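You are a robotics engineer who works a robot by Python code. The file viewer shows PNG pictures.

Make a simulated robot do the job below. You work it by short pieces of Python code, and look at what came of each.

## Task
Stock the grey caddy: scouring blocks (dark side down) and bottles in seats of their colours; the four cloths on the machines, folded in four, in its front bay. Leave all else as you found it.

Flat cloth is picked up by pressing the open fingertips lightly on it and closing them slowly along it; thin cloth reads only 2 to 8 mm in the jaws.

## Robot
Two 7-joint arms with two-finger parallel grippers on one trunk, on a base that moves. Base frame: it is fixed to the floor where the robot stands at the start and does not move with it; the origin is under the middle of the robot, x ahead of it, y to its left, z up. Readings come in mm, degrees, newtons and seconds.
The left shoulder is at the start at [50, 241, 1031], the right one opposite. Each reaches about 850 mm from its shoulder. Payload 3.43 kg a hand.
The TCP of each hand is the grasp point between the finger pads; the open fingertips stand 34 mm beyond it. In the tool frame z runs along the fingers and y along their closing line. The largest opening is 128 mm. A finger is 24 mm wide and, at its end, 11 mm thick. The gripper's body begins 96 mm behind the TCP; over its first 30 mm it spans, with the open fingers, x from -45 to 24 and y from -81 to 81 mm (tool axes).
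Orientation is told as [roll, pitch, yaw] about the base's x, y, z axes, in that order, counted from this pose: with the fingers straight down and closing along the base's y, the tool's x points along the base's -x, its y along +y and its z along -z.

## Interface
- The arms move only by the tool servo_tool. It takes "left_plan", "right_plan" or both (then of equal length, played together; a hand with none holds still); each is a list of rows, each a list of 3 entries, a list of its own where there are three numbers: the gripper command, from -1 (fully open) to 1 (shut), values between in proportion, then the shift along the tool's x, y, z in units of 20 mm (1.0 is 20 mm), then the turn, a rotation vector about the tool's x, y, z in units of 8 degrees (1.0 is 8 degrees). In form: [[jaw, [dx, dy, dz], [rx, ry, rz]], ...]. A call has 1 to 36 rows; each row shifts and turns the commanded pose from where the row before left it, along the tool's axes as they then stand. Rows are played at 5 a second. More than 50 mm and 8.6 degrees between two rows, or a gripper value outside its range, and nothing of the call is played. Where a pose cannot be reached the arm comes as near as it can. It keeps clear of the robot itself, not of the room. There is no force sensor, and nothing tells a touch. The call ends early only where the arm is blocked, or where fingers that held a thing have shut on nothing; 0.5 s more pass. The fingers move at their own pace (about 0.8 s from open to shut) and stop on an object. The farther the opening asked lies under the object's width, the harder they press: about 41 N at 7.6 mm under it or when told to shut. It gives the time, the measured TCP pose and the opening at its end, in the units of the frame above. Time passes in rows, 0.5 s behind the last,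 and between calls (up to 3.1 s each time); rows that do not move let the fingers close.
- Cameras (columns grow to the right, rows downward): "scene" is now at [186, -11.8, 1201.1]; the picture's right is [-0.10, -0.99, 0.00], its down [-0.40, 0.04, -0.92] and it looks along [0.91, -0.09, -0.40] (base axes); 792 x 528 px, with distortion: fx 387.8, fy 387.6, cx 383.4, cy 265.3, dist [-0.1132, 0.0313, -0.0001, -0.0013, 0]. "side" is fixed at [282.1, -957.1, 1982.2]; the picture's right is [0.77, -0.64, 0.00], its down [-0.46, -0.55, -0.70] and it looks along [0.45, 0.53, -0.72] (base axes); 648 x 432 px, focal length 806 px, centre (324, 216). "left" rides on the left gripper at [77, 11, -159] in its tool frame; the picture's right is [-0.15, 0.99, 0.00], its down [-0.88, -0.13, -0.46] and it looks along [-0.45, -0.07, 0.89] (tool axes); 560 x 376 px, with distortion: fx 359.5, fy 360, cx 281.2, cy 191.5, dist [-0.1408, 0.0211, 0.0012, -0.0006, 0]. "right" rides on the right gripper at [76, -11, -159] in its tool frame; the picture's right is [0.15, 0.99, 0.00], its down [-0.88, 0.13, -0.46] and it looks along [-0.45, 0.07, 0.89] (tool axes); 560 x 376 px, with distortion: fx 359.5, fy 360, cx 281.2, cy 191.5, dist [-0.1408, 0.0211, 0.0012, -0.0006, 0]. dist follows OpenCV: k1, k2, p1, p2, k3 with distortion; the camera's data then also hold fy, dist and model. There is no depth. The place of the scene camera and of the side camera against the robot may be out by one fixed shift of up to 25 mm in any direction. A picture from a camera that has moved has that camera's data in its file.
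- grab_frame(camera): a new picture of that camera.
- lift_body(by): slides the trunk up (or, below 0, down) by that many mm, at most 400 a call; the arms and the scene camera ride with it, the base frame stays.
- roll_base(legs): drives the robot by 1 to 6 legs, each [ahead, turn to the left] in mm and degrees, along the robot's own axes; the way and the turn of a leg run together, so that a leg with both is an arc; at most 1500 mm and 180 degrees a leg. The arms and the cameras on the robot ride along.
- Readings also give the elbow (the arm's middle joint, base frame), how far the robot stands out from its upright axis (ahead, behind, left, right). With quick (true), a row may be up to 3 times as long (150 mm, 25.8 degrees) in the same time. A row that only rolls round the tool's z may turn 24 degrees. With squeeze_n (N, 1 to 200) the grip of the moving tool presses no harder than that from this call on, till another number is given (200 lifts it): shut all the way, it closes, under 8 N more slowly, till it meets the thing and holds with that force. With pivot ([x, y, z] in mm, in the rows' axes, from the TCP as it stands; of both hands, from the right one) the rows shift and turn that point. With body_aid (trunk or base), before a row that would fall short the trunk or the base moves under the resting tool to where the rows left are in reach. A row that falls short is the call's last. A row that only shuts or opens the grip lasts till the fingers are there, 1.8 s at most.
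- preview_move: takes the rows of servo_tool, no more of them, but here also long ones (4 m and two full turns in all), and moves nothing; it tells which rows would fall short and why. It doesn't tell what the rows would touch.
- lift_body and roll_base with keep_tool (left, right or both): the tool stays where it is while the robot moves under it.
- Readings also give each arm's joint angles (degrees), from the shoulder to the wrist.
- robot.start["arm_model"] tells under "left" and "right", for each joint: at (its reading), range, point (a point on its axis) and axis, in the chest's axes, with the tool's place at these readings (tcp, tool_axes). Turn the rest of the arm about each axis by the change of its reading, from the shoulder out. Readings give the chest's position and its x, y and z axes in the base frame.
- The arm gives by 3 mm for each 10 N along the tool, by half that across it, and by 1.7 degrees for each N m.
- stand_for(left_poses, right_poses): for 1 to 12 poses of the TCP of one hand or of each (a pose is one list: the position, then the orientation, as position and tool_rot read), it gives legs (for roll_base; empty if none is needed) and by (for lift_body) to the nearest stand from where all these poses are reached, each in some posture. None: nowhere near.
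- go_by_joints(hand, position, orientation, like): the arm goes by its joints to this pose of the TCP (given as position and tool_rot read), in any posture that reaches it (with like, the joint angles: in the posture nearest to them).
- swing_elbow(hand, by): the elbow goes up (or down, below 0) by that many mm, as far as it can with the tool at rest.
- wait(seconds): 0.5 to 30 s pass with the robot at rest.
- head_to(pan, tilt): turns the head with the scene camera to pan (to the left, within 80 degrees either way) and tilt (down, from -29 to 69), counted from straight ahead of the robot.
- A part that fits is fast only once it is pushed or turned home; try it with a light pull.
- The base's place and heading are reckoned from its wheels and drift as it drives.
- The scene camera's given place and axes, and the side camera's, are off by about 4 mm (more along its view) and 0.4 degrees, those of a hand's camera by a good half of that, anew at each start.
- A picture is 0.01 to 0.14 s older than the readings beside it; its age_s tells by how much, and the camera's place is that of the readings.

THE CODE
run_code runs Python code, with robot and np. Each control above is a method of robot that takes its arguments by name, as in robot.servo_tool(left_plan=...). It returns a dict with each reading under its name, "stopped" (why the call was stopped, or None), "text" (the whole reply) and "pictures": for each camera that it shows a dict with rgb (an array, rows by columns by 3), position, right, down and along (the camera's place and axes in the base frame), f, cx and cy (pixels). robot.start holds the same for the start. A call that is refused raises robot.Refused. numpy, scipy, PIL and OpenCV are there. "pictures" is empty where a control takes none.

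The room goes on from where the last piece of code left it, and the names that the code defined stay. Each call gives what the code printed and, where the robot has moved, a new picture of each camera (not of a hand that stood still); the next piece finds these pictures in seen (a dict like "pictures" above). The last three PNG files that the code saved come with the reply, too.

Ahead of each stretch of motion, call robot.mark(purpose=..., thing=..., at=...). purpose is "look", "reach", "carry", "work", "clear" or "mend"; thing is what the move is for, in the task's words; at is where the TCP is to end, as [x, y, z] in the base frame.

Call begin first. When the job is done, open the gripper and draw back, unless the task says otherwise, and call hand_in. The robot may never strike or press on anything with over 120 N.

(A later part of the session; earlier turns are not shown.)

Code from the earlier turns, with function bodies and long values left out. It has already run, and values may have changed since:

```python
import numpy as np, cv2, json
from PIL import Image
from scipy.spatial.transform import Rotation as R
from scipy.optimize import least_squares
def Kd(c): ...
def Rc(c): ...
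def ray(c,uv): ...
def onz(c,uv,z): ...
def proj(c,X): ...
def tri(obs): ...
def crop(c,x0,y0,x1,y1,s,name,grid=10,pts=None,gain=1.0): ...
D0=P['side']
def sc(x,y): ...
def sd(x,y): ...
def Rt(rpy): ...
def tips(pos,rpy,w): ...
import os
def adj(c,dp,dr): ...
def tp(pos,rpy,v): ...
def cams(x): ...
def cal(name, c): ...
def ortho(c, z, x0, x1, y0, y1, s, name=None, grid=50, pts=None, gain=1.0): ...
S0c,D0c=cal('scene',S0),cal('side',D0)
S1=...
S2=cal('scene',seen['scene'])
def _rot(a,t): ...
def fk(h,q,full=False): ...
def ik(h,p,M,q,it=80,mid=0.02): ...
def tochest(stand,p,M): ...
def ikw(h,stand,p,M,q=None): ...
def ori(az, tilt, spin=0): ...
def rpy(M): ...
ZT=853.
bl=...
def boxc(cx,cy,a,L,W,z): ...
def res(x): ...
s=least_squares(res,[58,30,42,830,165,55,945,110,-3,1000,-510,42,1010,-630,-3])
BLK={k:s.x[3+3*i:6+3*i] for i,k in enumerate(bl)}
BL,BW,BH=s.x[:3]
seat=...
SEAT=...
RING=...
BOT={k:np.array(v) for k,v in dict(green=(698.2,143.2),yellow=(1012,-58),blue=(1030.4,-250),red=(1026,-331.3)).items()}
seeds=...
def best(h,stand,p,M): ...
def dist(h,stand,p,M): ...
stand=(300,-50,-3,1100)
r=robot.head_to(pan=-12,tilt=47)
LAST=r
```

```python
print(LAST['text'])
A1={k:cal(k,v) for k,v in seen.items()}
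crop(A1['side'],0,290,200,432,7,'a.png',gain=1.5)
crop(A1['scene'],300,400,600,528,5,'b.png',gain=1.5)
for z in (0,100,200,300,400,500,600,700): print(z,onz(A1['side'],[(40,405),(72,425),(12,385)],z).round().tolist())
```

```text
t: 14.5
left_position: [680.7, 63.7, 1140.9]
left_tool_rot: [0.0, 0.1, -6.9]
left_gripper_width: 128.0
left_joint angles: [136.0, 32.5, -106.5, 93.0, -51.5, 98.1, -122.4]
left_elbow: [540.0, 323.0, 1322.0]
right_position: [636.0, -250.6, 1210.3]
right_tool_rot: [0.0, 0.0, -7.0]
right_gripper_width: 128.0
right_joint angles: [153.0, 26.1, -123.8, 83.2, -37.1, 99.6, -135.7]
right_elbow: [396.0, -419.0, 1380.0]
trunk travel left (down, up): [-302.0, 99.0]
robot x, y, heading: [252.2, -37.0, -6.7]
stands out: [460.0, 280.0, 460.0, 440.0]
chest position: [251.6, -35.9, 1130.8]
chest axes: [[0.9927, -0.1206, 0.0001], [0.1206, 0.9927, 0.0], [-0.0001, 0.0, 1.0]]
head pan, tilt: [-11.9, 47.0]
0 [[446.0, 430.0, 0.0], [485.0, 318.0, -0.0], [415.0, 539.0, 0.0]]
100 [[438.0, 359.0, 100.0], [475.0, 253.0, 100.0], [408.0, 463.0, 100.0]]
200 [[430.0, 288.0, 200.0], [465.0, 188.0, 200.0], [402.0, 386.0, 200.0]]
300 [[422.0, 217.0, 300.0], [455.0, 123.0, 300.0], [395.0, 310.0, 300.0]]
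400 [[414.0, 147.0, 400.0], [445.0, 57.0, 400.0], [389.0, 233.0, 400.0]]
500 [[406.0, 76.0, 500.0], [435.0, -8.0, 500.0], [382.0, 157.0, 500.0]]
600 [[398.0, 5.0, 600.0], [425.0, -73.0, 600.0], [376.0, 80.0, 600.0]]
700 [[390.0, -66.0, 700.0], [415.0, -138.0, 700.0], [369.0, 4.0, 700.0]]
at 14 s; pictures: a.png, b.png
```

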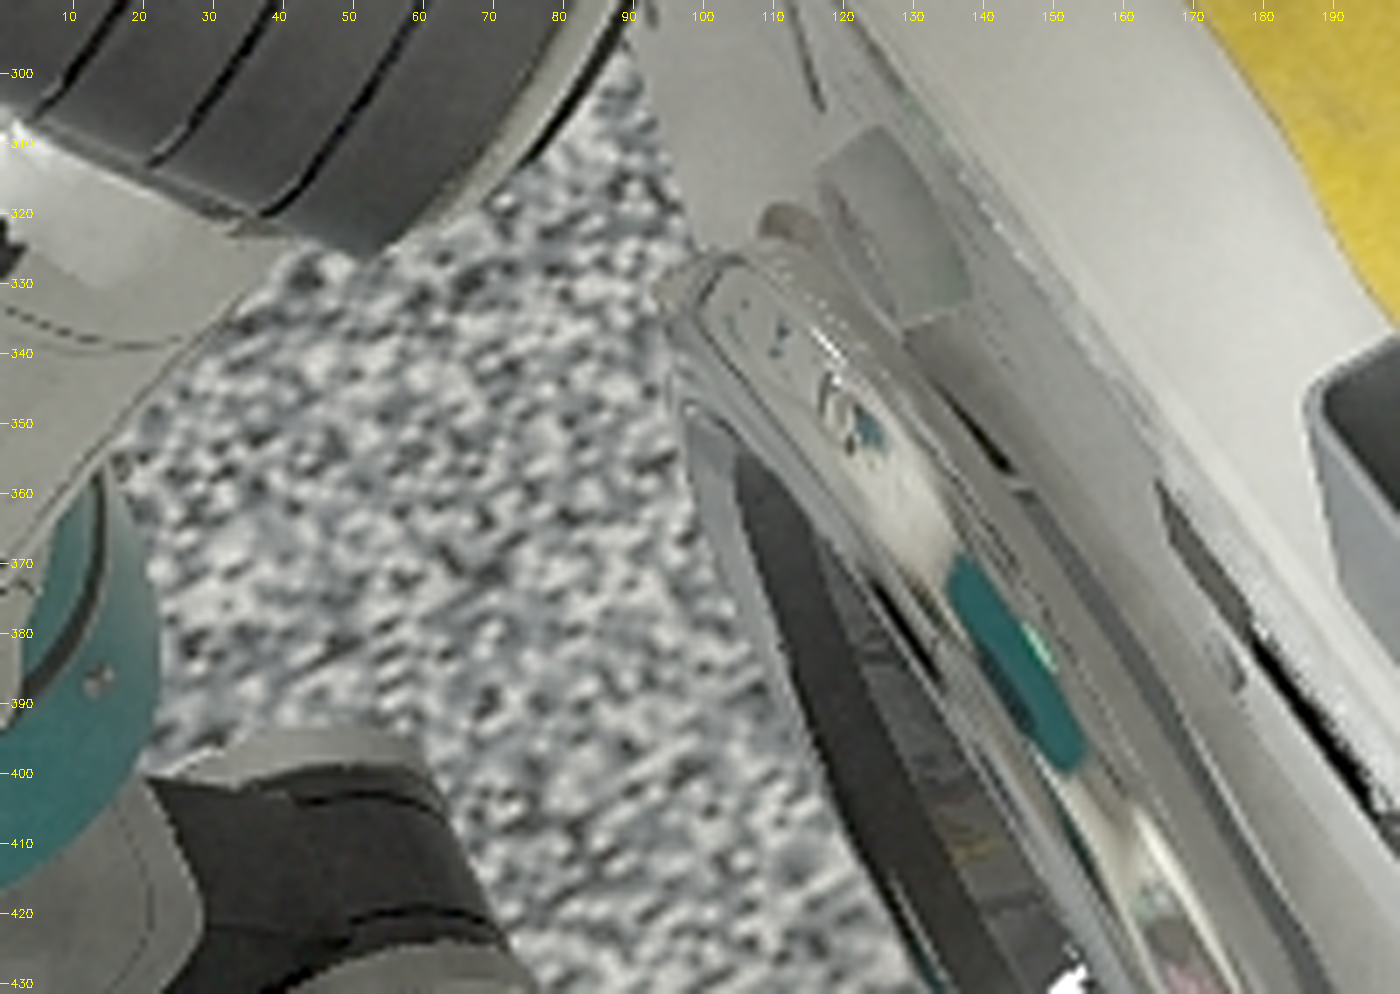

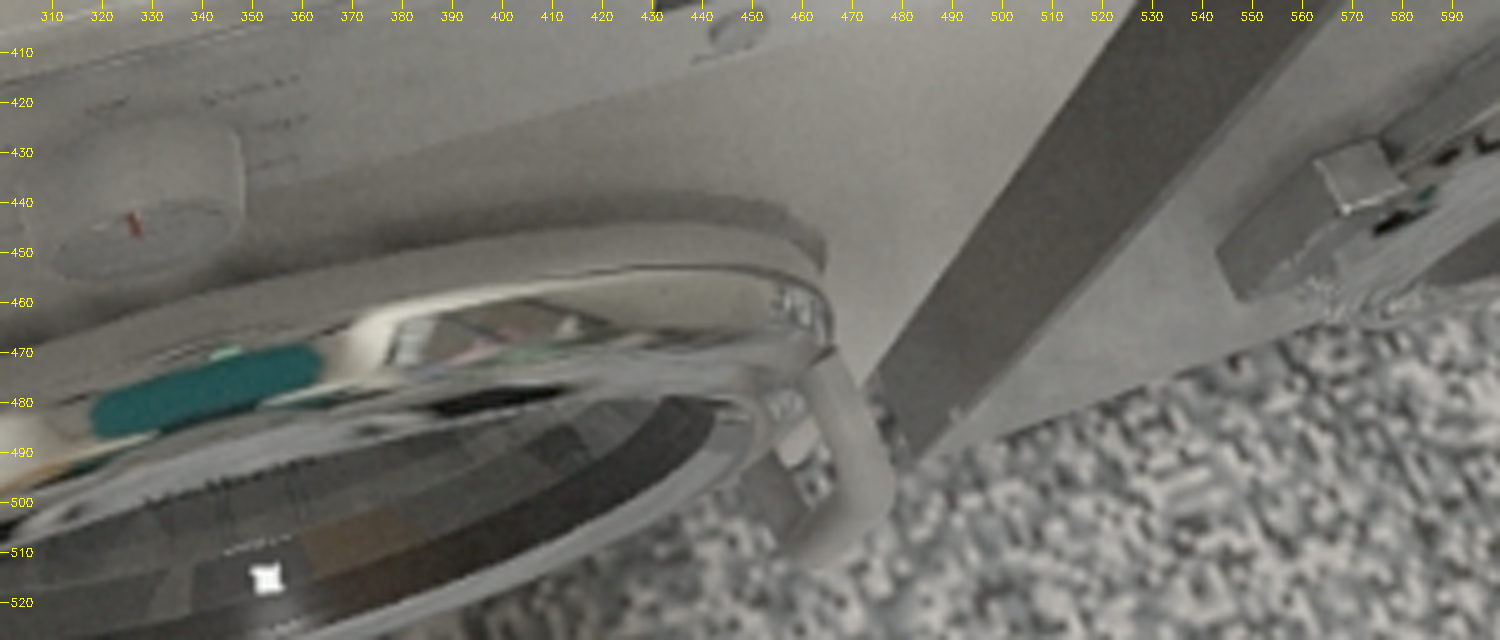

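```python
def movecam(c,x,y,hd):
    B=_rot([0,0,1],np.radians(hd));c2=dict(c);c2['position']=B@np.array(c['position'])+[x,y,0]
    for k in('right','down','along'):c2[k]=B@np.array(c[k])
    return c2
S2m=movecam(S2,252,-38,-6.7)
print('housing',*tri([(S2m,(280,433)),(A1['side'],(58,394))]))
crop(S1,270,410,350,490,8,'t.png');a=np.array(Image.open('t.png'))
crop(S2,480,210,560,290,8,'t.png');b=np.array(Image.open('t.png'))
crop(A1['scene'],690,350,770,430,8,'t.png',gain=1.5);c=np.array(Image.open('t.png'))
crop(S1,450,270,530,350,8,'t.png',gain=1.5);d=np.array(Image.open('t.png'))
Image.fromarray(np.vstack([np.hstack([a,b]),np.hstack([c,d])])).save('a.png');os.remove('t.png')
print('dryer door bottom/top',onz(S1,[(410,420)],330), tri([(S1,(450,275)),(A1['scene'],(690,360))]))
```

```text
housing [455.6  95.3 472.6] [array([0. , 4.2]), array([ 2.7, -1.7])]
dryer door bottom/top [[ 487.3 -560.6  330. ]] (array([ 536.5, -734.5,  639.7]), [array([-4.6,  4.9]), array([ 9.2, -2.7])])
at 14 s; pictures: a.png
```

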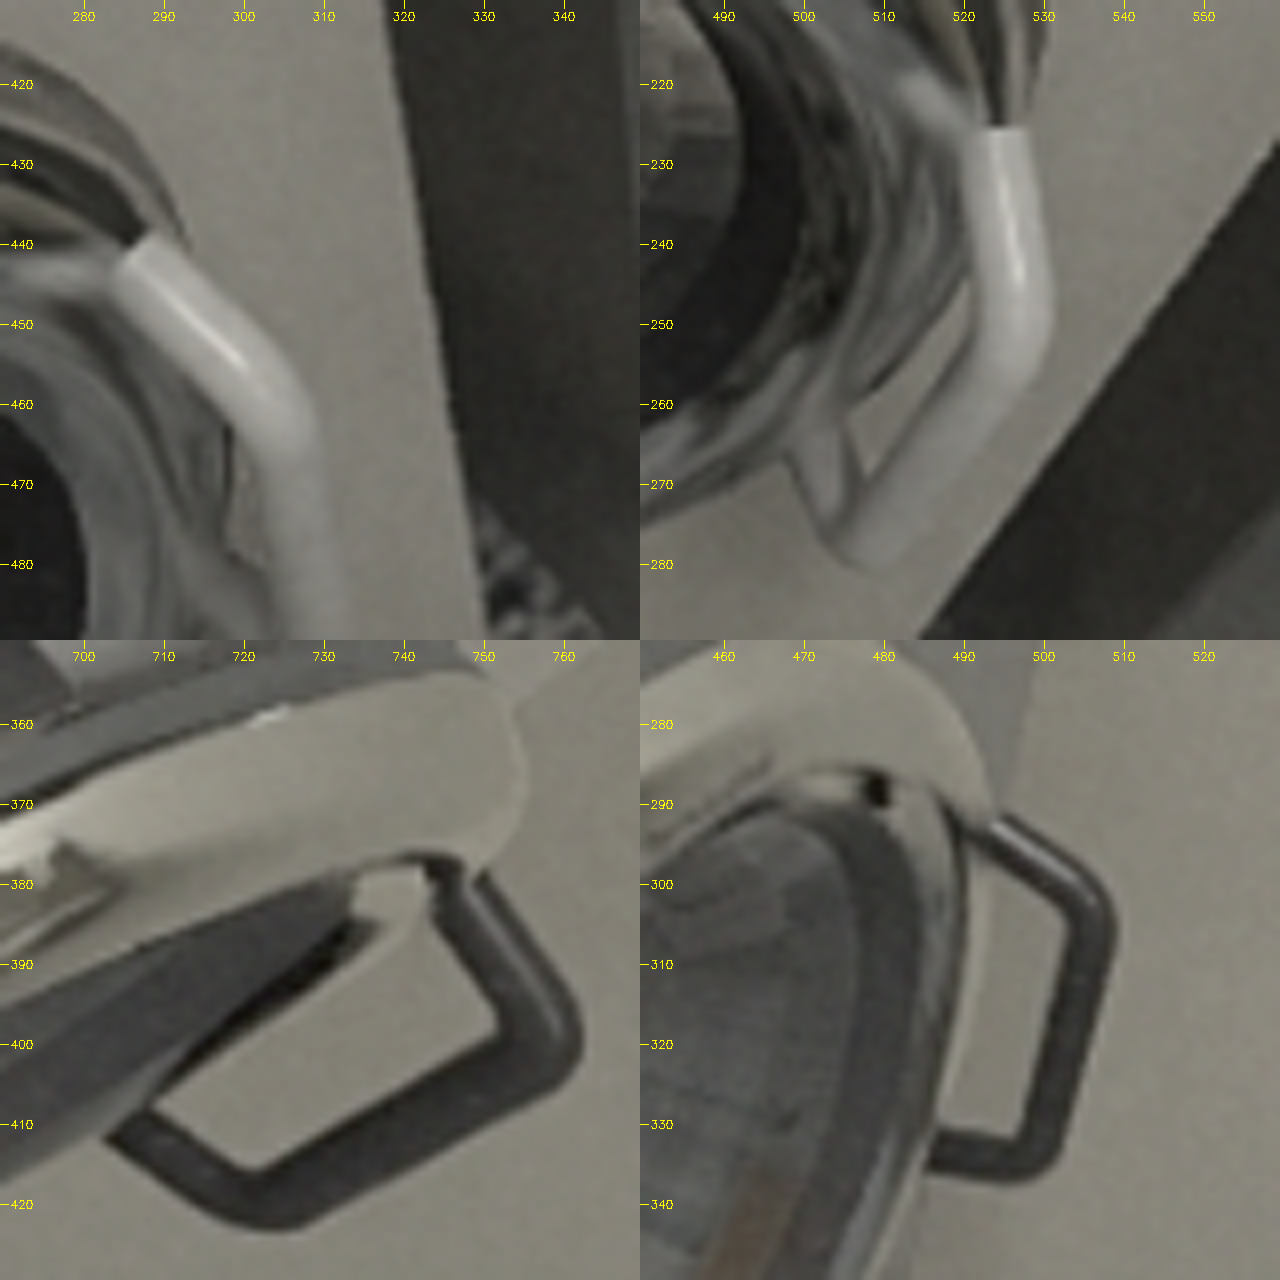

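```python
print('washer handle top',*tri([(S1,(304,459)),(S2,(526.5,253)),(A1['scene'],(473,499))]))
print('washer handle bot',*tri([(S2,(508,277)),(A1['scene'],(459,510))]))
print('dryer handle top',*tri([(S1,(505.5,303)),(A1['scene'],(757,400))]))
print('dryer handle bot',*tri([(S1,(499,334)),(A1['scene'],(723,419.5))]))
robot.mark(purpose='look',thing='room for the base before the machines',at=LAST['right_position'])
LAST=robot.head_to(pan=0,tilt=69)
S3=cal('scene',robot.grab_frame(camera='scene')['pictures']['scene'])
print(S3['position'],S3['along'])
crop(S3,150,200,650,528,3,'a.png',grid=20,gain=1.5)
```

```text
washer handle top [ 497.  -266.7  512.2] [array([1.1, 2. ]), array([ 0.6, -1.9]), array([-0.3, -0.2])]
washer handle bot [ 500.1 -262.9  399. ] [array([-0.5, -0.1]), array([ 0.5, -0. ])]
dryer handle top [ 440.1 -893.7  526.4] [array([ 0.1, -0.1]), array([-0.2,  0.1])]
dryer handle bot [ 440.9 -902.   410.5] [array([ 0.4, -0.6]), array([-1. ,  0.3])]
[ 390.6  -57.6 1207.6] [ 0.4 -0.  -0.9]
at 16 s; pictures: scene, side, a.png
```

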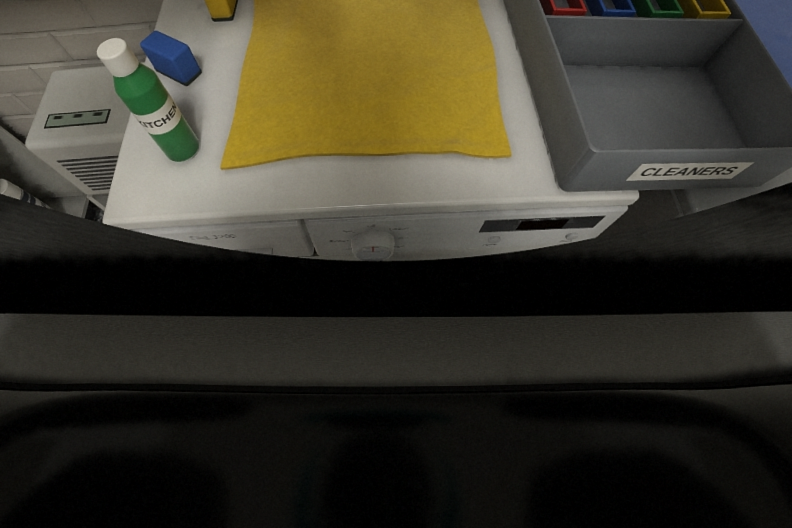

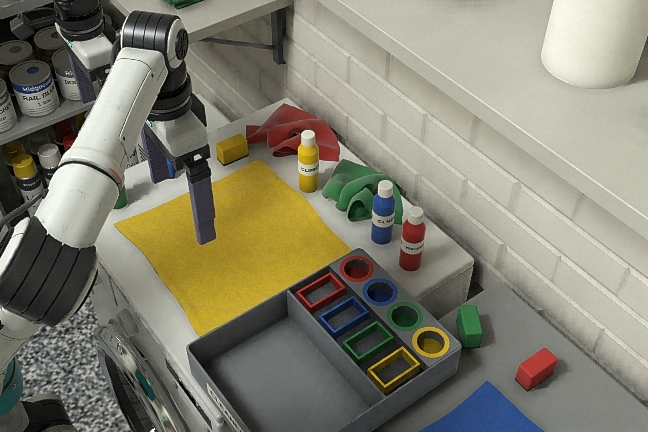

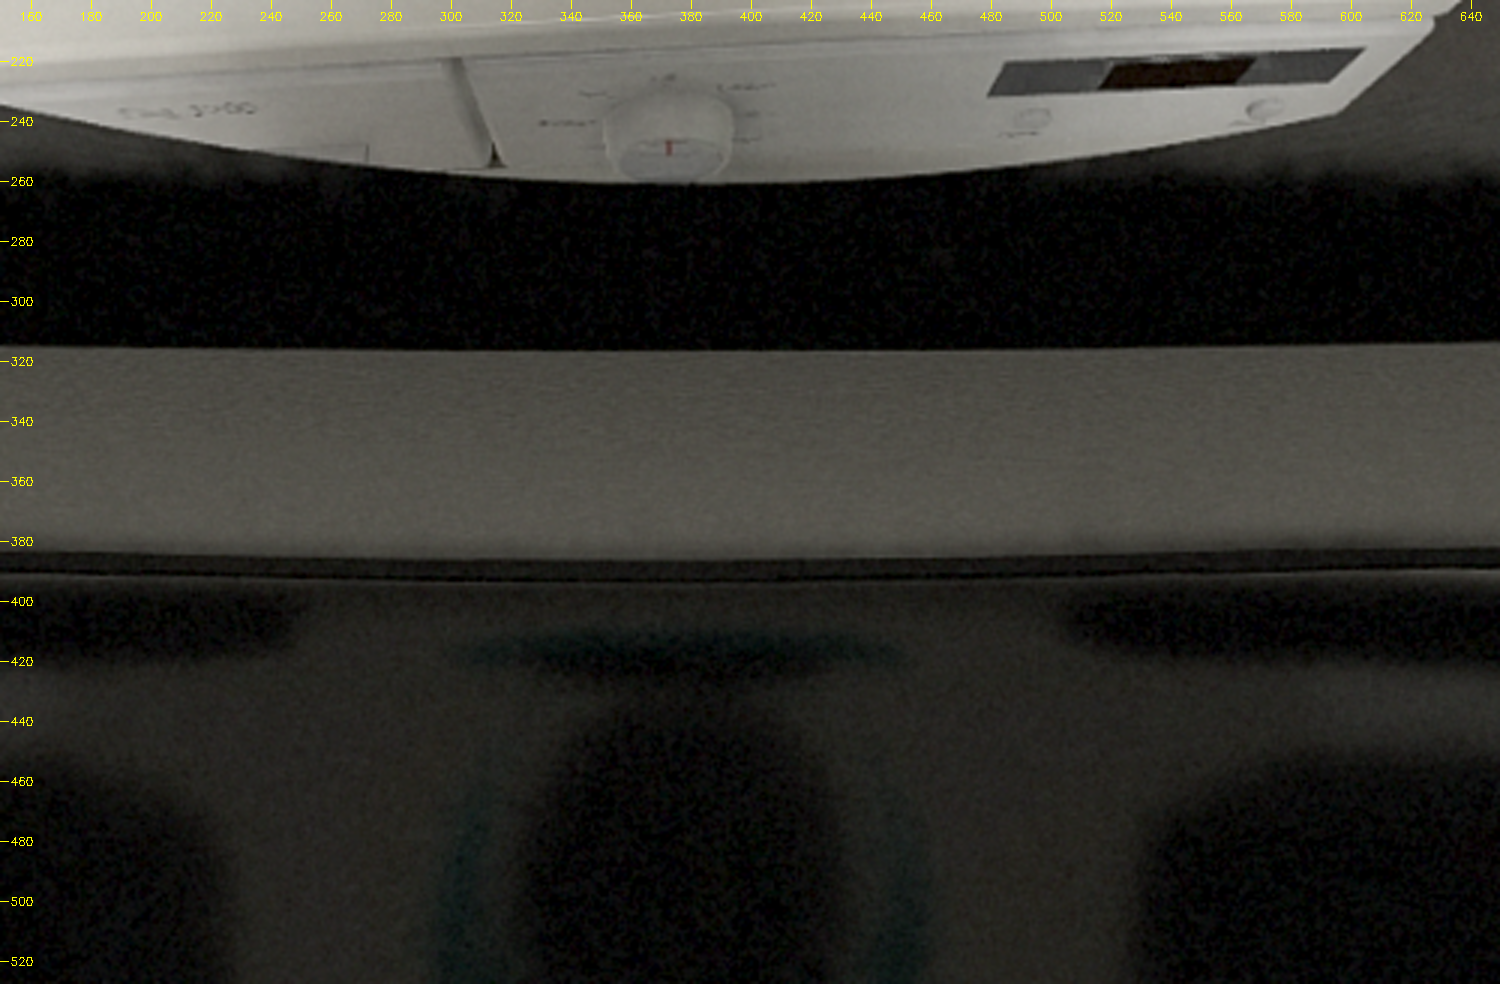

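```python
LAST=robot.head_to(pan=0,tilt=60)
S3=cal('scene',robot.grab_frame(camera='scene')['pictures']['scene'])
print(S3['position'],S3['along'])
crop(S3,150,250,650,528,3,'a.png',grid=20,gain=1.5)
```

```text
[ 404.7  -59.3 1218.5] [ 0.5 -0.1 -0.9]
at 17 s; pictures: scene, side, a.png
```

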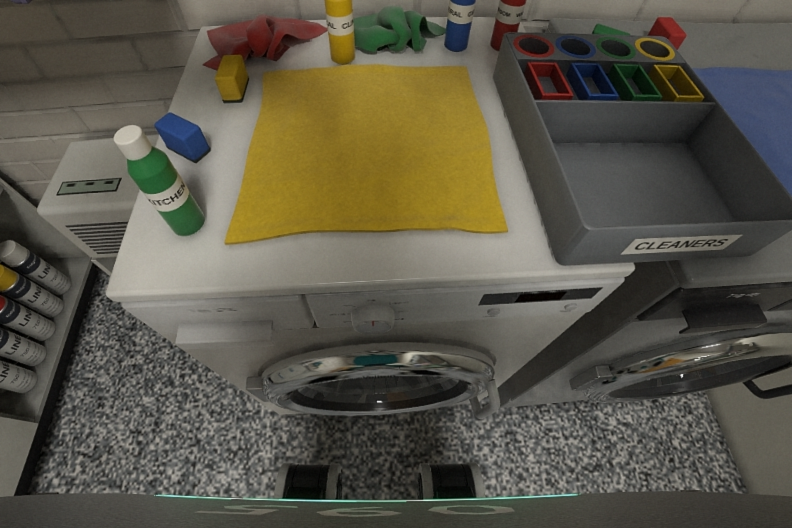

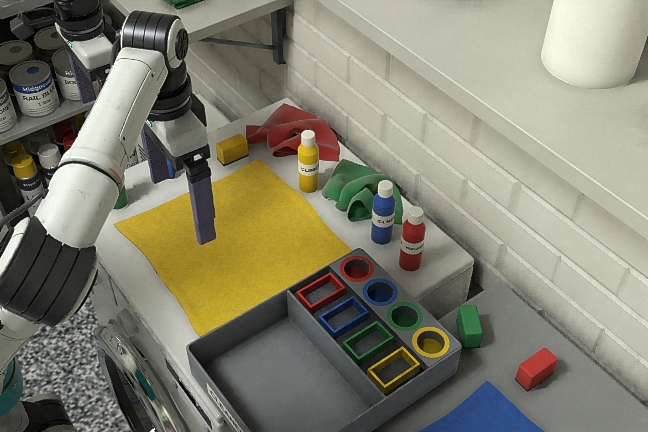

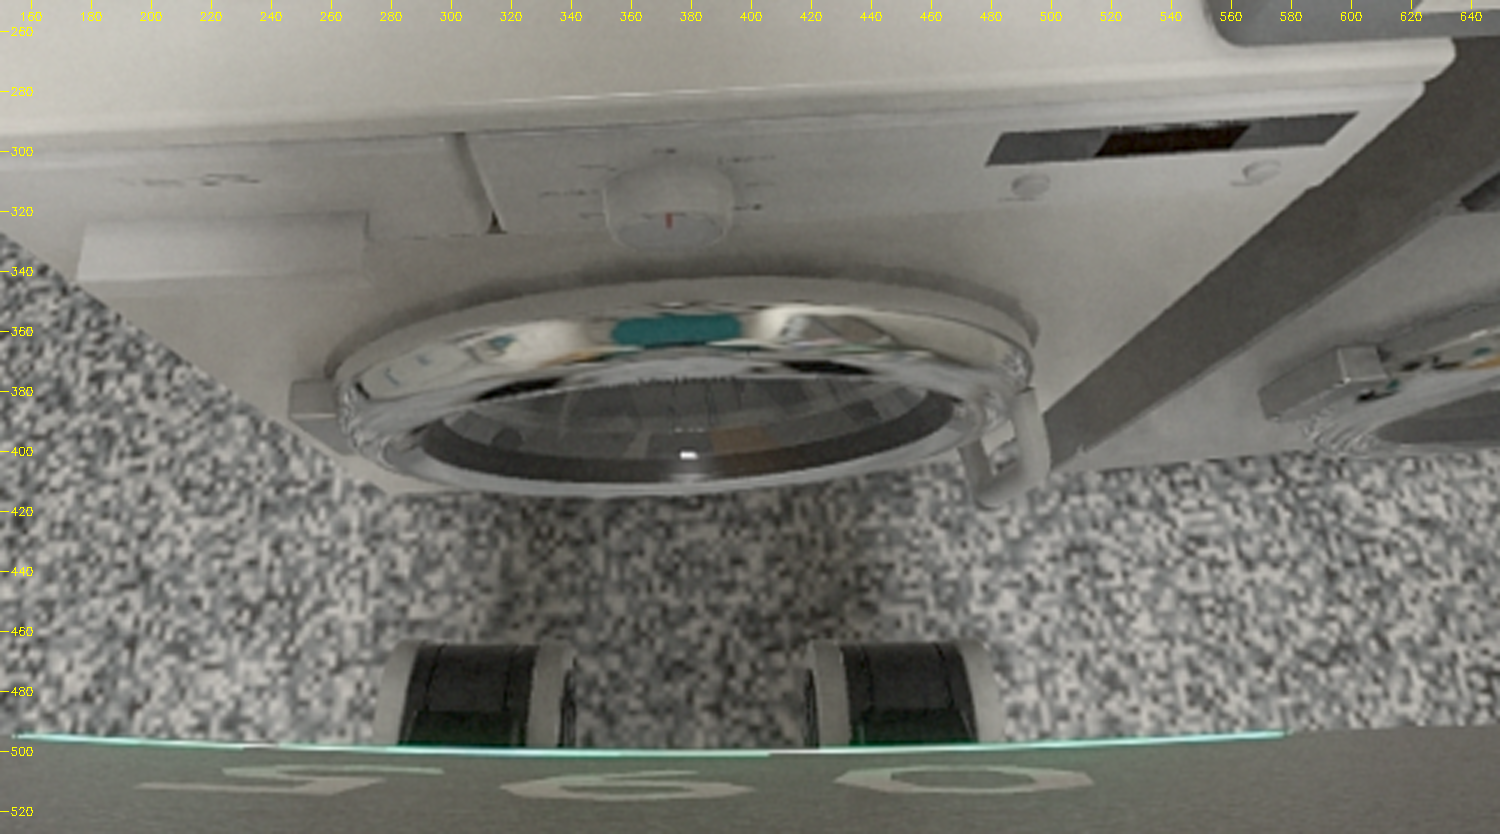

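```python
a=ortho(A1['right'],923,560,980,-560,-240,3,pts=list(SEAT.values())+list(RING.values()))
b=ortho(A1['scene'],923,560,980,-560,-240,3,pts=list(SEAT.values())+list(RING.values()))
Image.fromarray(np.hstack([a,b])).save('a.png')
cor=np.array([[661.9,95.3],[639.3,-225.9],[982.3,69.3]])
ims=[ortho(c,855,600,1020,-280,230,1.5,pts=cor) for c in (A1['right'],A1['left'],S3,D0c)]
Image.fromarray(np.vstack([np.hstack(ims[:2]),np.hstack(ims[2:])])).save('b.png')
```

```text
at 17 s; pictures: a.png, b.png
```

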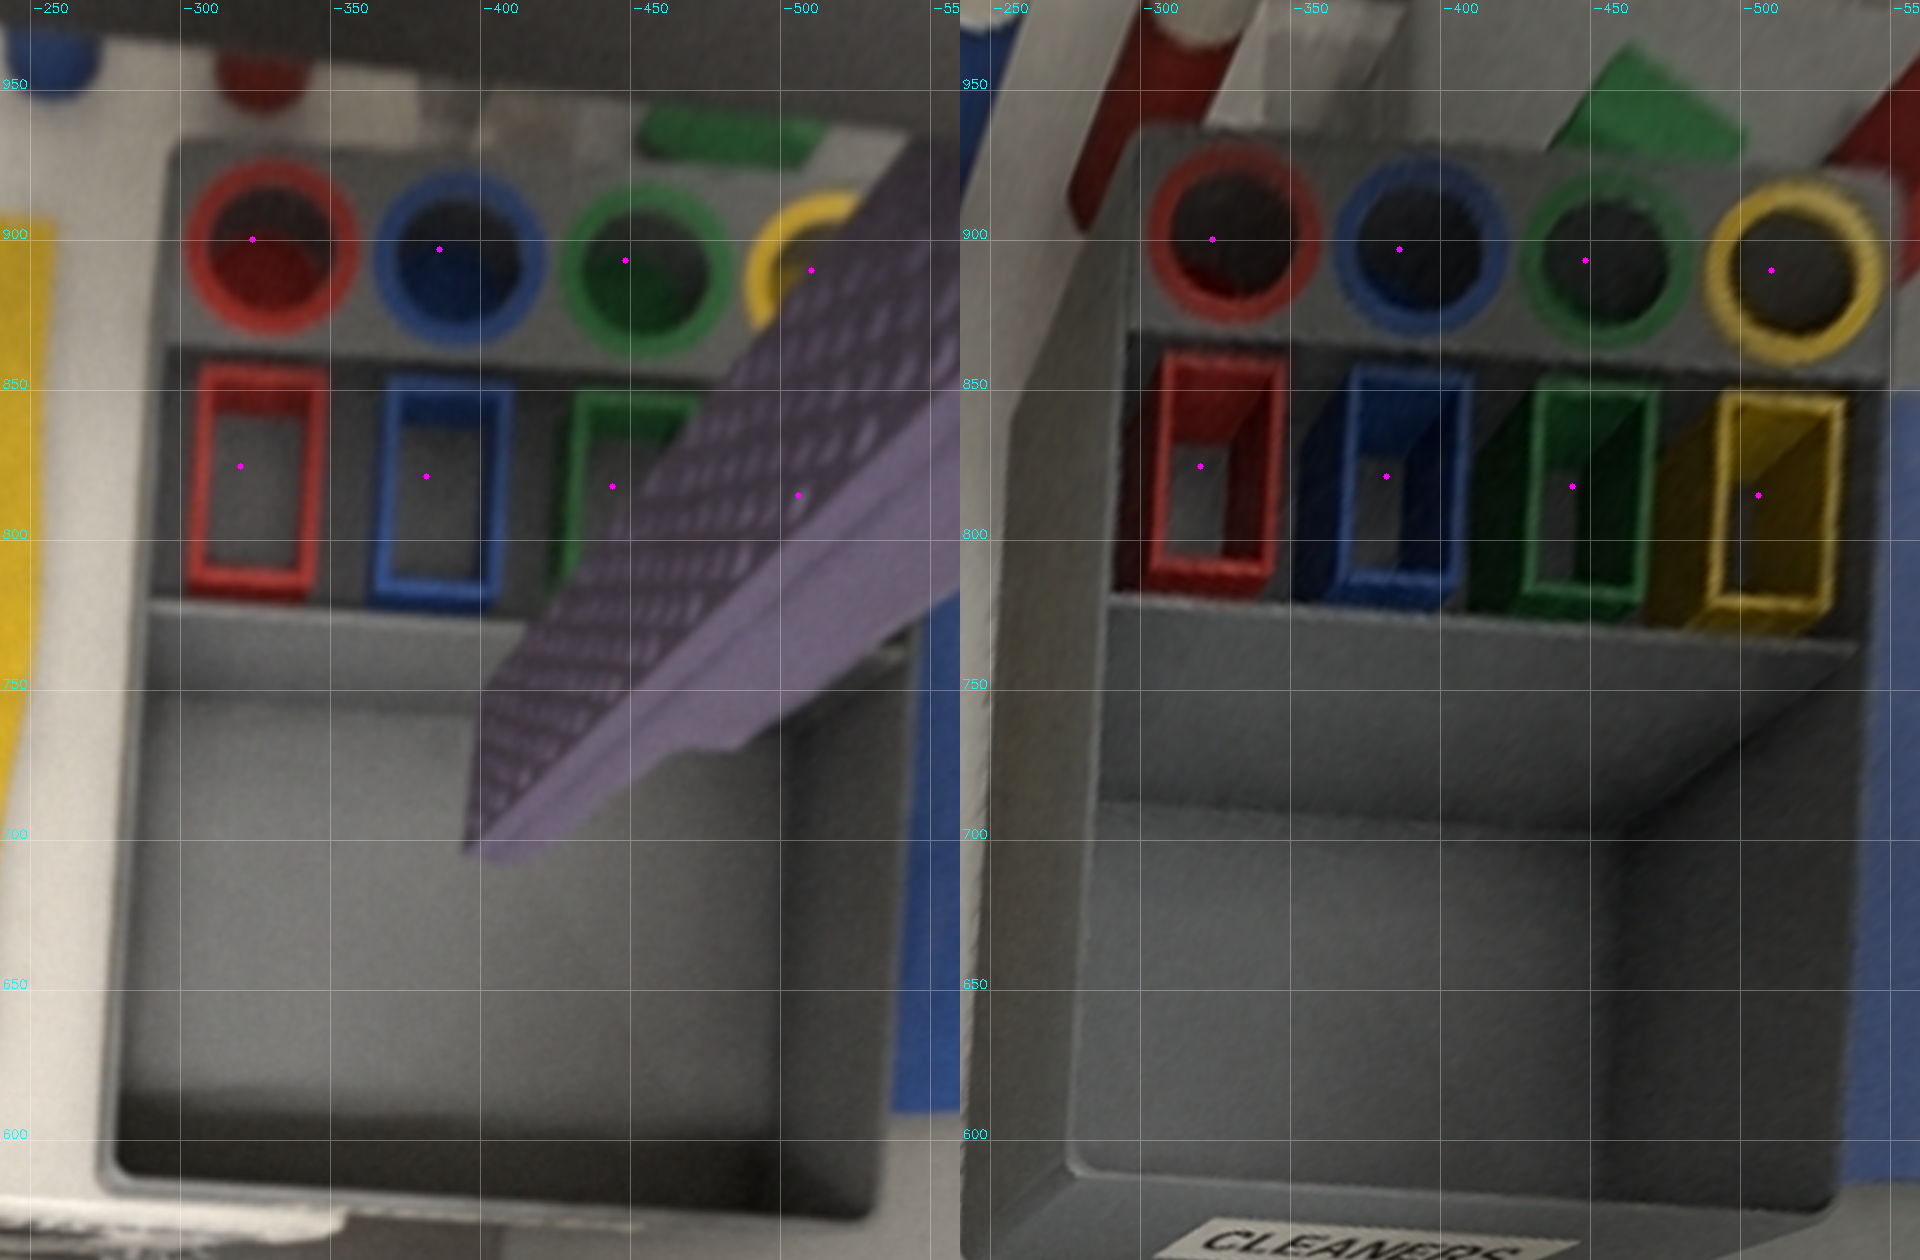

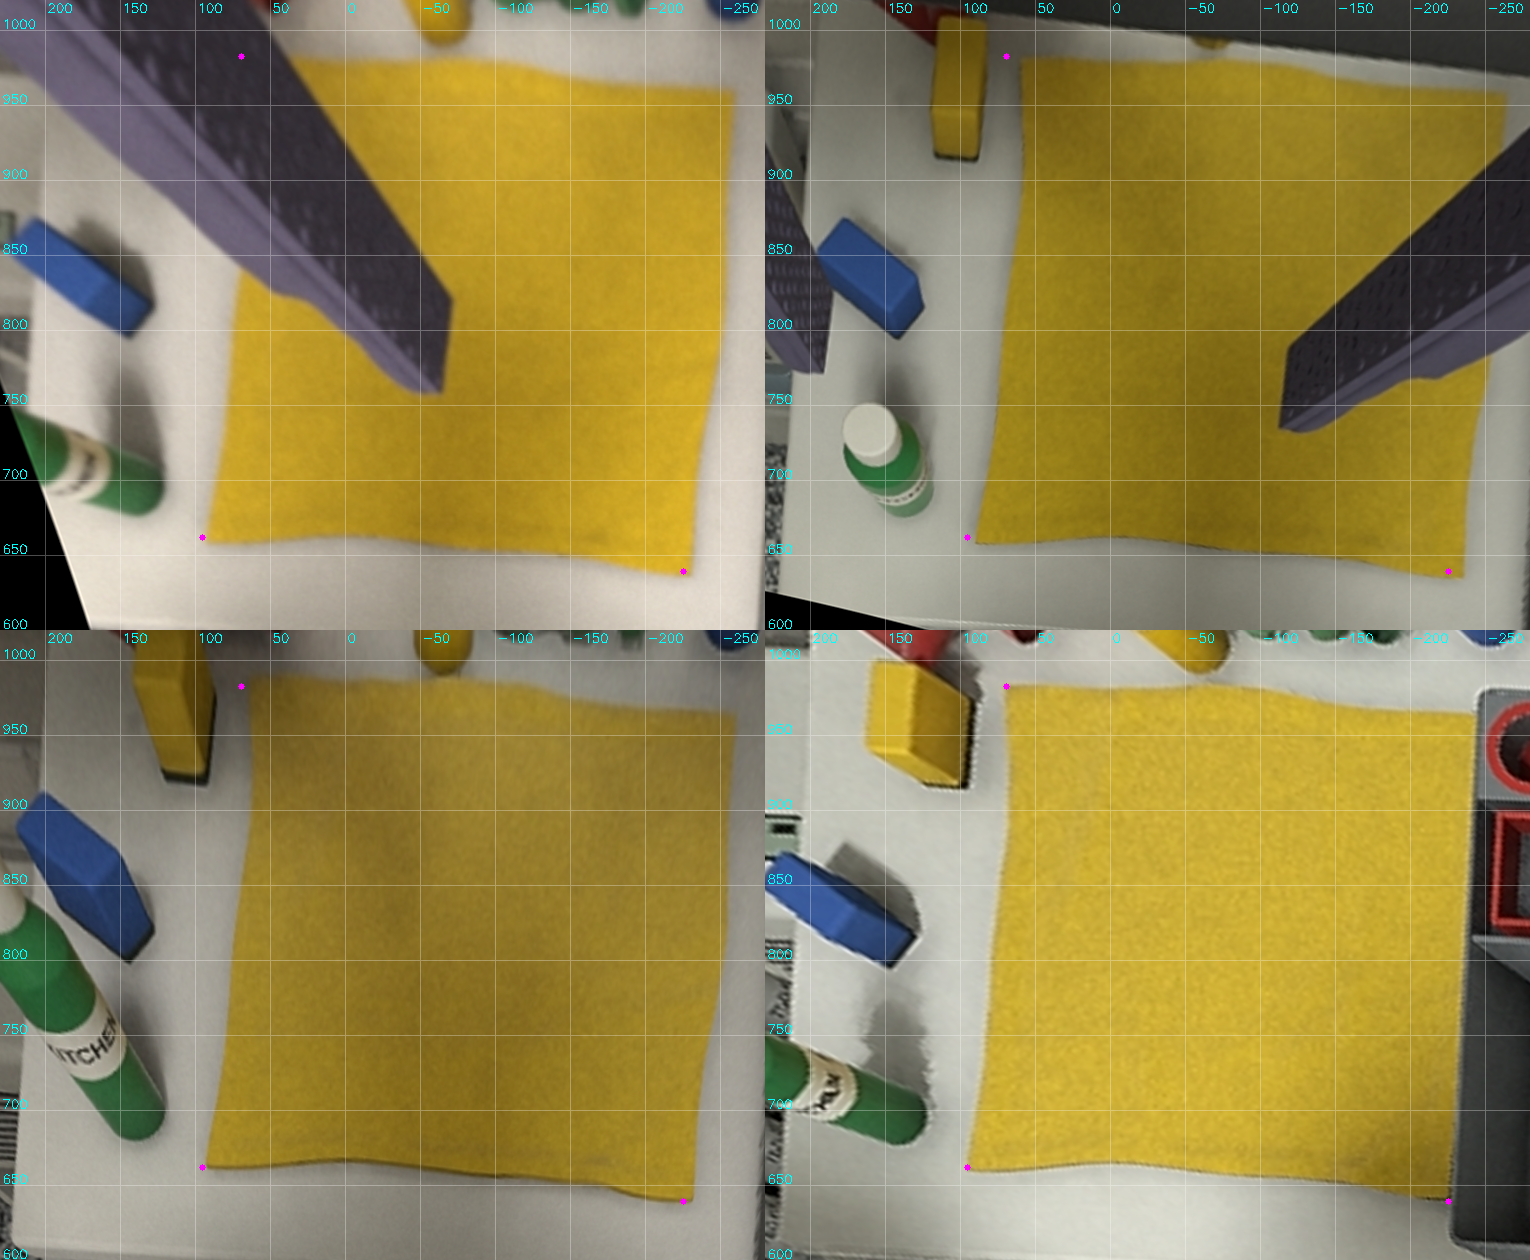

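```python
from scipy.spatial.transform import Slerp
def box_pts(x0,x1,y0,y1,z0,z1,st=15):
    g=lambda a,b:np.linspace(a,b,max(2,int(np.ceil((b-a)/st))+1))
    X,Y,Z=np.meshgrid(g(x0,x1),g(y0,y1),g(z0,z1),indexing='ij');Pp=np.stack([X,Y,Z],-1).reshape(-1,3)
    m=(Pp[:,0]==x0)|(Pp[:,0]==x1)|(Pp[:,1]==y0)|(Pp[:,1]==y1)|(Pp[:,2]==z0)|(Pp[:,2]==z1)
    return Pp[m]
BODY=np.vstack([box_pts(-45,24,-81,81,-126,-96),box_pts(-50,35,-85,85,-170,-126),box_pts(35,100,-35,35,-195,-145),box_pts(-45,45,-45,45,-280,-170,22)])
def fingers(w): return np.vstack([box_pts(-12,12,w/2,w/2+11,0,34,12),box_pts(-12,12,-w/2-11,-w/2,0,34,12),box_pts(-12,12,w/2,w/2+18,-96,0,16),box_pts(-12,12,-w/2-18,-w/2,-96,0,16)])
def sd_box(Pp,c,half,az=0):
    q=np.abs((Pp-c)@_rot([0,0,1],np.radians(az)))-half
    return np.linalg.norm(np.maximum(q,0),axis=1)+np.minimum(q.max(1),0)
def sd_cyl(Pp,c,r,z0,z1):
    q=np.c_[np.linalg.norm(Pp[:,:2]-c[:2],axis=1)-r,np.abs(Pp[:,2]-(z0+z1)/2)-(z1-z0)/2]
    return np.linalg.norm(np.maximum(q,0),axis=1)+np.minimum(q.max(1),0)
CAZ=-3.2
def cad(u,v): return np.array([759.7,-409.])+_rot([0,0,1],np.radians(CAZ))[:2,:2]@[u,v]
STATE={'blk':{k:np.r_[v[:2],ZT,v[2]] for k,v in BLK.items()},'bot':{k:np.r_[v,ZT] for k,v in BOT.items()}}
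def obst(Pp,skip=()):
    o={'table':Pp[:,2]-ZT+1000*(Pp[:,0]<515),
       'caddyback':sd_box(Pp,np.r_[cad(93,0),888.5],[79,129,35.5],CAZ),
       'caddyfront':sd_box(Pp,np.r_[cad(-171,0),887.5],[2,129,34.5],CAZ),
       'caddyL':sd_box(Pp,np.r_[cad(0,127.5),887.5],[172,2,34.5],CAZ),'caddyR':sd_box(Pp,np.r_[cad(0,-127.5),887.5],[172,2,34.5],CAZ),
       'lshelf':sd_box(Pp,np.array([1050,505,1086]),[150,297,12],-3.2),'tshelf':sd_box(Pp,np.array([1030,-400,1388]),[135,600,14],-3.2),
       'wall':(1175+0.056*Pp[:,1])-Pp[:,0],'rwall':Pp[:,1]-(-1105-0.056*Pp[:,0])}
    for k,v in STATE['blk'].items(): o['blk'+k]=sd_box(Pp,np.r_[v[:2],v[2]+BH/2],[BL/2,BW/2,BH/2],v[3])
    for k,v in STATE['bot'].items(): o['bot'+k]=np.minimum(sd_cyl(Pp,v,19,v[2],v[2]+105),sd_cyl(Pp,v,13,v[2],v[2]+135))
    return {k:v for k,v in o.items() if k not in skip}
def clear(p,M,w,skip=(),pts=None,fing=True):
    Pp=(np.vstack([BODY,fingers(w)]) if fing else BODY)@M.T+p
    o={k:v.min() for k,v in obst(Pp,skip).items()}
    if pts is not None:
        L=np.vstack([pts[3]+(pts[5]-pts[3])*t for t in np.linspace(0,1,8)]+[pts[1]+(pts[3]-pts[1])*t for t in (.5,.75)])
        for k,v in obst(L,skip).items(): o['arm-'+k]=v.min()-55
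    k=min(o,key=o.get);return round(o[k],1),k
QS=np.array([100,25,-95,60,-90,70,50.])
def feas(h,stand,p,M,q=None):
    q,e,a,pts=ikw(h,stand,p,M,QS if q is None else q)
    return (e<1 and a<.5 and q[3]>14),q,pts
G=22
def mint(h,stand,g1,az1,g2,az2,skip,w,spin=180):
    for t in range(0,66,5):
        M1=ori(az1,t,spin);M2=ori(az2,t,spin);p1=g1-G*M1[:,2];p2=g2-G*M2[:,2]
        if max(dist(h,stand,p1,M1),dist(h,stand,p2,M2))>606: continue
        f1,q1,pt1=feas(h,stand,p1,M1);f2,q2,pt2=feas(h,stand,p2,M2)
        if f1 and f2: return t,clear(p1,M1,w,skip,pt1),clear(p2,M2,w,skip,pt2,False),q1.round(),q2.round()
stA=(252,-37,-6.7,1130)
print('A blue R',mint('right',stA,np.r_[BLK['blue'][:2],887],52,np.r_[SEAT['blue'],935],-3,('blkblue','table'),50))
for stand in [(225,-420,-3,1100),(212,-470,-3,1100),(210,-520,-3,1100),(210,-520,-10,1100),(210,-570,-3,1100)]:
    print(stand);sh=lambda h:np.array(stand[:2])+_rot([0,0,1],np.radians(stand[2]))[:2,:2]@[50,241 if h=='left' else -241]
    for k in('green','red','yellow','blue'):
        for h in('left','right'):
            for da in(0,-90):
                r_=mint(h,stand,np.r_[BLK[k][:2],887],BLK[k][2]+da,np.r_[SEAT[k],935],-3+da,('blk'+k,'table'),50-da/3)
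                if r_:print('  blk',k,h,da,*r_[:3])
    for k in BOT:
        for h in('left','right'):
            az=lambda p:np.degrees(np.arctan2(*(p-sh(h))[::-1]))
            r_=mint(h,stand,np.r_[BOT[k],976],az(BOT[k]),np.r_[RING[k],1023],az(RING[k]),('bot'+k,),50)
            if r_:print('  bot',k,h,round(az(BOT[k])),round(az(RING[k])),*r_[:3])
```

```text
A blue R (35, (np.float64(-6.2), 'botgreen'), (np.float64(85.1), 'caddyL'), array([ 88., -16., -95.,  52., -96.,  51.,  13.]), array([  99.,   56.,  -99.,  103., -111.,   63.,   49.]))
(225, -420, -3, 1100)
  blk green left -90 45 (np.float64(-6.4), 'caddyback') (np.float64(62.6), 'caddyback')
  blk green right 0 60 (np.float64(-8.1), 'caddyback') (np.float64(35.2), 'caddyR')
  blk red right 0 35 (np.float64(33.8), 'caddyback') (np.float64(83.8), 'caddyL')
  blk yellow left 0 35 (np.float64(25.2), 'lshelf') (np.float64(83.9), 'caddyR')
  blk blue left 0 10 (np.float64(13.3), 'lshelf') (np.float64(120.8), 'caddyback')
  blk blue left -90 35 (np.float64(-1.3), 'botgreen') (np.float64(82.0), 'caddyback')
  bot green left 38 -24 20 (np.float64(99.9), 'blkblue') (np.float64(65.5), 'tshelf')
  bot yellow left 10 -29 35 (np.float64(106.3), 'table') (np.float64(118.0), 'tshelf')
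  bot blue left -5 -19 35 (np.float64(26.8), 'botred') (np.float64(119.8), 'tshelf')
  bot red left -11 -13 40 (np.float64(25.1), 'botblue') (np.float64(132.3), 'tshelf')
  bot red right 23 28 65 (np.float64(28.9), 'botblue') (np.float64(108.1), 'caddyback')
(212, -470, -3, 1100)
  blk green left -90 45 (np.float64(-6.4), 'caddyback') (np.float64(62.6), 'caddyback')
  blk red right 0 50 (np.float64(4.4), 'caddyback') (np.float64(54.4), 'caddyL')
  blk yellow left 0 45 (np.float64(36.1), 'arm-botgreen') (np.float64(64.6), 'caddyR')
  blk blue left 0 20 (np.float64(-1.5), 'botgreen') (np.float64(109.5), 'caddyL')
  bot green left 42 -19 20 (np.float64(98.9), 'blkblue') (np.float64(68.6), 'tshelf')
  bot yellow left 13 -24 40 (np.float64(106.1), 'table') (np.float64(128.6), 'tshelf')
  bot blue left -1 -14 40 (np.float64(26.4), 'botred') (np.float64(132.0), 'tshelf')
  bot red left -8 -8 40 (np.float64(26.4), 'botblue') (np.float64(133.8), 'tshelf')
(210, -520, -3, 1100)
  blk green left -90 40 (np.float64(-3.3), 'caddyback') (np.float64(72.5), 'caddyback')
  blk blue left 0 25 (np.float64(-6.4), 'botgreen') (np.float64(102.0), 'caddyL')
  bot green left 45 -15 15 (np.float64(97.3), 'blkblue') (np.float64(53.1), 'tshelf')
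  bot yellow left 17 -20 45 (np.float64(106.0), 'table') (np.float64(143.7), 'tshelf')
  bot blue left 2 -9 40 (np.float64(26.0), 'botred') (np.float64(133.5), 'tshelf')
  bot red left -4 -4 40 (np.float64(26.4), 'botblue') (np.float64(135.1), 'tshelf')
(210, -520, -10, 1100)
  blk green left -90 30 (np.float64(4.0), 'caddyback') (np.float64(90.7), 'caddyback')
  blk red left 0 55 (np.float64(-1.9), 'caddyback') (np.float64(43.8), 'caddyL')
  blk yellow left 0 55 (np.float64(0.4), 'arm-botgreen') (np.float64(43.9), 'caddyR')
  blk blue left 0 20 (np.float64(-1.5), 'botgreen') (np.float64(109.5), 'caddyL')
  bot green left 48 -15 10 (np.float64(96.0), 'blkblue') (np.float64(45.8), 'tshelf')
  bot yellow left 18 -20 40 (np.float64(106.1), 'table') (np.float64(129.9), 'tshelf')
  bot blue left 3 -9 35 (np.float64(25.8), 'botred') (np.float64(121.8), 'tshelf')
  bot red left -3 -3 30 (np.float64(26.7), 'botblue') (np.float64(114.9), 'tshelf')
(210, -570, -3, 1100)
  blk green left -90 35 (np.float64(0.4), 'caddyback') (np.float64(81.8), 'caddyback')
  blk red left 0 55 (np.float64(-1.9), 'caddyback') (np.float64(43.8), 'caddyL')
  blk blue left 0 35 (np.float64(-6.6), 'botgreen') (np.float64(85.1), 'caddyL')
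  bot green left 48 -11 15 (np.float64(96.4), 'blkblue') (np.float64(54.9), 'tshelf')
  bot yellow left 20 -16 50 (np.float64(106.1), 'table') (np.float64(140.4), 'caddyback')
  bot blue left 6 -5 40 (np.float64(24.8), 'botred') (np.float64(134.8), 'tshelf')
  bot red left 0 1 40 (np.float64(26.7), 'botblue') (np.float64(134.2), 'tshelf')
at 17 s; pictures: none, as the robot has not moved
```

```python
def pose(r,h): return np.array(r[h+'_position'],float),Rt(r[h+'_tool_rot'])
CMD={h:pose(LAST,h) for h in('left','right')}   # commanded poses, odometry frame
JAW={'left':128.,'right':128.}
OD=np.array([-2.,-7.,0.])  # world -> odometry: shift x,y and turn (deg) about the caddy
OC=np.array([800.,-400.,0])
def w2o(p,M):
    B=_rot([0,0,1],np.radians(OD[2]));return B@(np.array(p,float)-OC)+OC+[OD[0],OD[1],0],B@M
def o2w(p,M):
    B=_rot([0,0,1],np.radians(OD[2]));return B.T@(np.array(p,float)-OC-[OD[0],OD[1],0])+OC,B.T@M
def wcam(name,c):
    c=cal(name,c)
    if name=='side':return c
    p,M=o2w(c['position'],Rc(c).T);c['position']=p;c['right'],c['down'],c['along']=M.T;return c
def cur(h): return o2w(*CMD[h])
def meas(h): return o2w(*pose(LAST,h))
def stand_now():
    c=np.array(LAST['chest position']);ax=np.array(LAST['chest axes'])
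    p,M=o2w(c,ax.T);return (p[0],p[1],np.degrees(np.arctan2(M[1,0],M[0,0])),p[2])
def K(p=None,M=None,w=None,r=40,v=48): return dict(p=None if p is None else np.array(p,float),M=M,w=w,r=r,v=v)
def traj(keys,acc=22,wmax=8.3):
    # keys: {hand:[K,...]} of equal length, world frame; returns {hand:[(p,M,w)]} one per row
    hs=list(keys);n=len(keys[hs[0]]);Ps={};Qs={};Ws={}
    for h in hs:
        p,M=cur(h);w=JAW[h];Ps[h]=[p];Qs[h]=[R.from_matrix(M).as_quat()];Ws[h]=[w]
        for k in keys[h]:
            p=p if k['p'] is None else k['p'];M=M if k['M'] is None else k['M'];w=w if k['w'] is None else k['w']
            q=R.from_matrix(M).as_quat()
            if q@Qs[h][-1]<0:q=-q
            Ps[h].append(p);Qs[h].append(q);Ws[h].append(w)
    V=np.hstack([np.c_[Ps[h],Qs[h],Ws[h]] for h in hs])
    def metric(A,B):
        d=0
        for i in range(len(hs)):
            a,b=A[...,8*i:8*i+8],B[...,8*i:8*i+8]
            qa=a[...,3:7]/np.linalg.norm(a[...,3:7],axis=-1,keepdims=True);qb=b[...,3:7]/np.linalg.norm(b[...,3:7],axis=-1,keepdims=True)
            ang=np.degrees(4*np.arcsin(np.clip(np.linalg.norm(qa-qb,axis=-1)/2,0,1)))
            d=np.maximum(d,np.maximum(np.maximum(np.linalg.norm(a[...,:3]-b[...,:3],axis=-1),ang*48/wmax),np.abs(a[...,7]-b[...,7])))
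        return d
    Ls=np.maximum(metric(V[:-1],V[1:]),1e-6);k0=keys[hs[0]]
    D=[V[0]];VL=[k0[0]['v']];st_=V[0]
    for i in range(1,n+1):
        if i<n:
            a=min(.5 if i>1 else .9,k0[i-1]['r']/Ls[i-1]);b=min(.5 if i<n-1 else .9,k0[i-1]['r']/Ls[i]);A=V[i]+(V[i-1]-V[i])*a;B=V[i]+(V[i+1]-V[i])*b
        else:A=V[i]
        for t in np.linspace(0,1,61)[1:]:D.append(st_+(A-st_)*t);VL.append(k0[i-1]['v'])
        if i<n:
            u1=(V[i]-V[i-1])/Ls[i-1];u2=(V[i+1]-V[i])/Ls[i];du=max(np.linalg.norm((u1-u2)[8*j:8*j+3]) for j in range(len(hs)))
            vc=max(5,np.sqrt(acc*(a*Ls[i-1]+b*Ls[i])/max(du,1e-3)))
            for t in np.linspace(0,1,31)[1:]:
                D.append((1-t)**2*A+2*t*(1-t)*V[i]+t*t*B);VL.append(min(vc,k0[i-1]['v']*(1-t)+k0[i]['v']*t))
            st_=B
    D=np.array(D);dl=np.maximum(metric(D[:-1],D[1:]),1e-9);v=np.array(VL,float);v[0]=v[-1]=min(4,v[-1])
    for i in range(1,len(v)):v[i]=min(v[i],np.sqrt(v[i-1]**2+2*acc*dl[i-1]))
    for i in range(len(v)-2,-1,-1):v[i]=min(v[i],np.sqrt(v[i+1]**2+2*acc*dl[i]))
    T=np.r_[0,np.cumsum(2*dl/(v[:-1]+v[1:]))];N=max(1,int(np.ceil(T[-1]-1e-6)))
    S=np.array([np.interp(np.arange(1,N+1)*T[-1]/N,T,D[:,j]) for j in range(D.shape[1])]).T
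    return {h:[(s[8*i:8*i+3],R.from_quat(s[8*i+3:8*i+7]).as_matrix(),s[8*i+7]) for s in S] for i,h in enumerate(hs)}
def rows_of(h,tr,start=None):
    p,M=CMD[h] if start is None else start;rows=[]
    for pw,Mw,w in tr:
        p2,M2=w2o(pw,Mw)
        rows.append([float(np.clip(1-w/64,-1,1)),(M.T@(p2-p)/20).tolist(),(np.degrees(R.from_matrix(M.T@M2).as_rotvec())/8).tolist()]);p,M=p2,M2
    return rows,(p,M)
def check(T,skip=(),fing=True,prev=True,verbose=False):
    st_=stand_now()
    for h,tr in T.items():
        q=np.array(LAST[h+'_joint angles']);worst=(1e9,);we=0;qs=[]
        for i,(p,M,w) in enumerate(tr):
            pc,Mc=tochest(st_,p,M);q,e,a,pts=ik(h,pc,Mc,q,it=30,mid=.004);qs.append(q)
            pts=pts@_rot([0,0,1],np.radians(st_[2])).T+[st_[0],st_[1],st_[3]]
            c=clear(p,M,w,skip,pts,fing);we=max(we,e)
            if c[0]<worst[0]:worst=(float(c[0]),c[1],i)
            if verbose:print(i,p,q.round(),round(e,1),c)
        print(h,len(tr),'rows; clearance',worst,'ik err %.1f'%we,'q end',q.round(),'min elbow %.0f'%min(x[3] for x in qs))
    if prev and len(tr)<=36:
        print(robot.preview_move(**{h+'_plan':rows_of(h,tr)[0] for h,tr in T.items()})['text'][:600])
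def run(T,quiet=False,**kw):
    global LAST
    n=len(next(iter(T.values())));nch=int(np.ceil(n/36));edges=np.linspace(0,n,nch+1).round().astype(int)
    for a,b in zip(edges[:-1],edges[1:]):
        pl={};end={}
        for h,tr in T.items():pl[h+'_plan'],end[h]=rows_of(h,tr[a:b])
        LAST=robot.servo_tool(**pl,**kw)
        for h,tr in T.items():CMD[h]=end[h];JAW[h]=tr[b-1][2]
        if LAST['stopped']:
            print('STOPPED',LAST['stopped'],'|',LAST['text'][-400:])
            for h in T:CMD[h]=pose(LAST,h)
            break
    if not quiet:report(T)
    return not LAST['stopped']
def report(hs=('left','right')):
    for h in hs:
        p,M=meas(h);pc,Mc=cur(h)
        print(h,'at',p,'err',p-pc,'rot err',np.degrees(R.from_matrix(M@Mc.T).as_rotvec()),'w',LAST[h+'_gripper_width'],'q',np.round(LAST[h+'_joint angles']),'elbow',LAST[h+'_elbow'],'chest z',LAST['chest position'][2],'t',LAST['t'])
def cat(*Ts): return {h:sum((T[h] for T in Ts),[]) for h in Ts[0]}
def hold(T,n=1,w=None): return {h:[(tr[-1][0],tr[-1][1],tr[-1][2] if w is None else w)]*n for h,tr in T.items()}
def shot(name): return wcam(name,robot.grab_frame(camera=name)['pictures'][name])
TB=25
My=ori(BLK['yellow'][2],TB,180)
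def blockgrasp(c,M,zb):
    # TCP so that the lowest finger corner is 26 mm above the block's underside
    t=np.arccos(-M[2,2]);tip=np.r_[c[:2],zb+26+12*np.sin(t)];tip[:2]+=M[:2,2]*4
    return tip-34*M[:,2]
gy=blockgrasp(BLK['yellow'],My,ZT)
hov=gy-35*My[:,2]+[0,0,25]
p0,M0=cur('left')
T=traj({'left':[K((p0+hov)/2+[0,-10,25],ori(-5,8,88),w=100,r=300),K(hov,My,w=64)]})
check(T);print(gy,clear(gy,My,64,('blkyellow',)))
```

```text
left 25 rows; clearance (19.6, 'lshelf', 24) ik err 0.0 q end [ 106.   34. -106.   79.  -95.   69.   49.] min elbow 79
every row is in reach
[933.  108.9 914.9] (np.float64(19.6), 'lshelf')
at 17 s; pictures: scene, side
```

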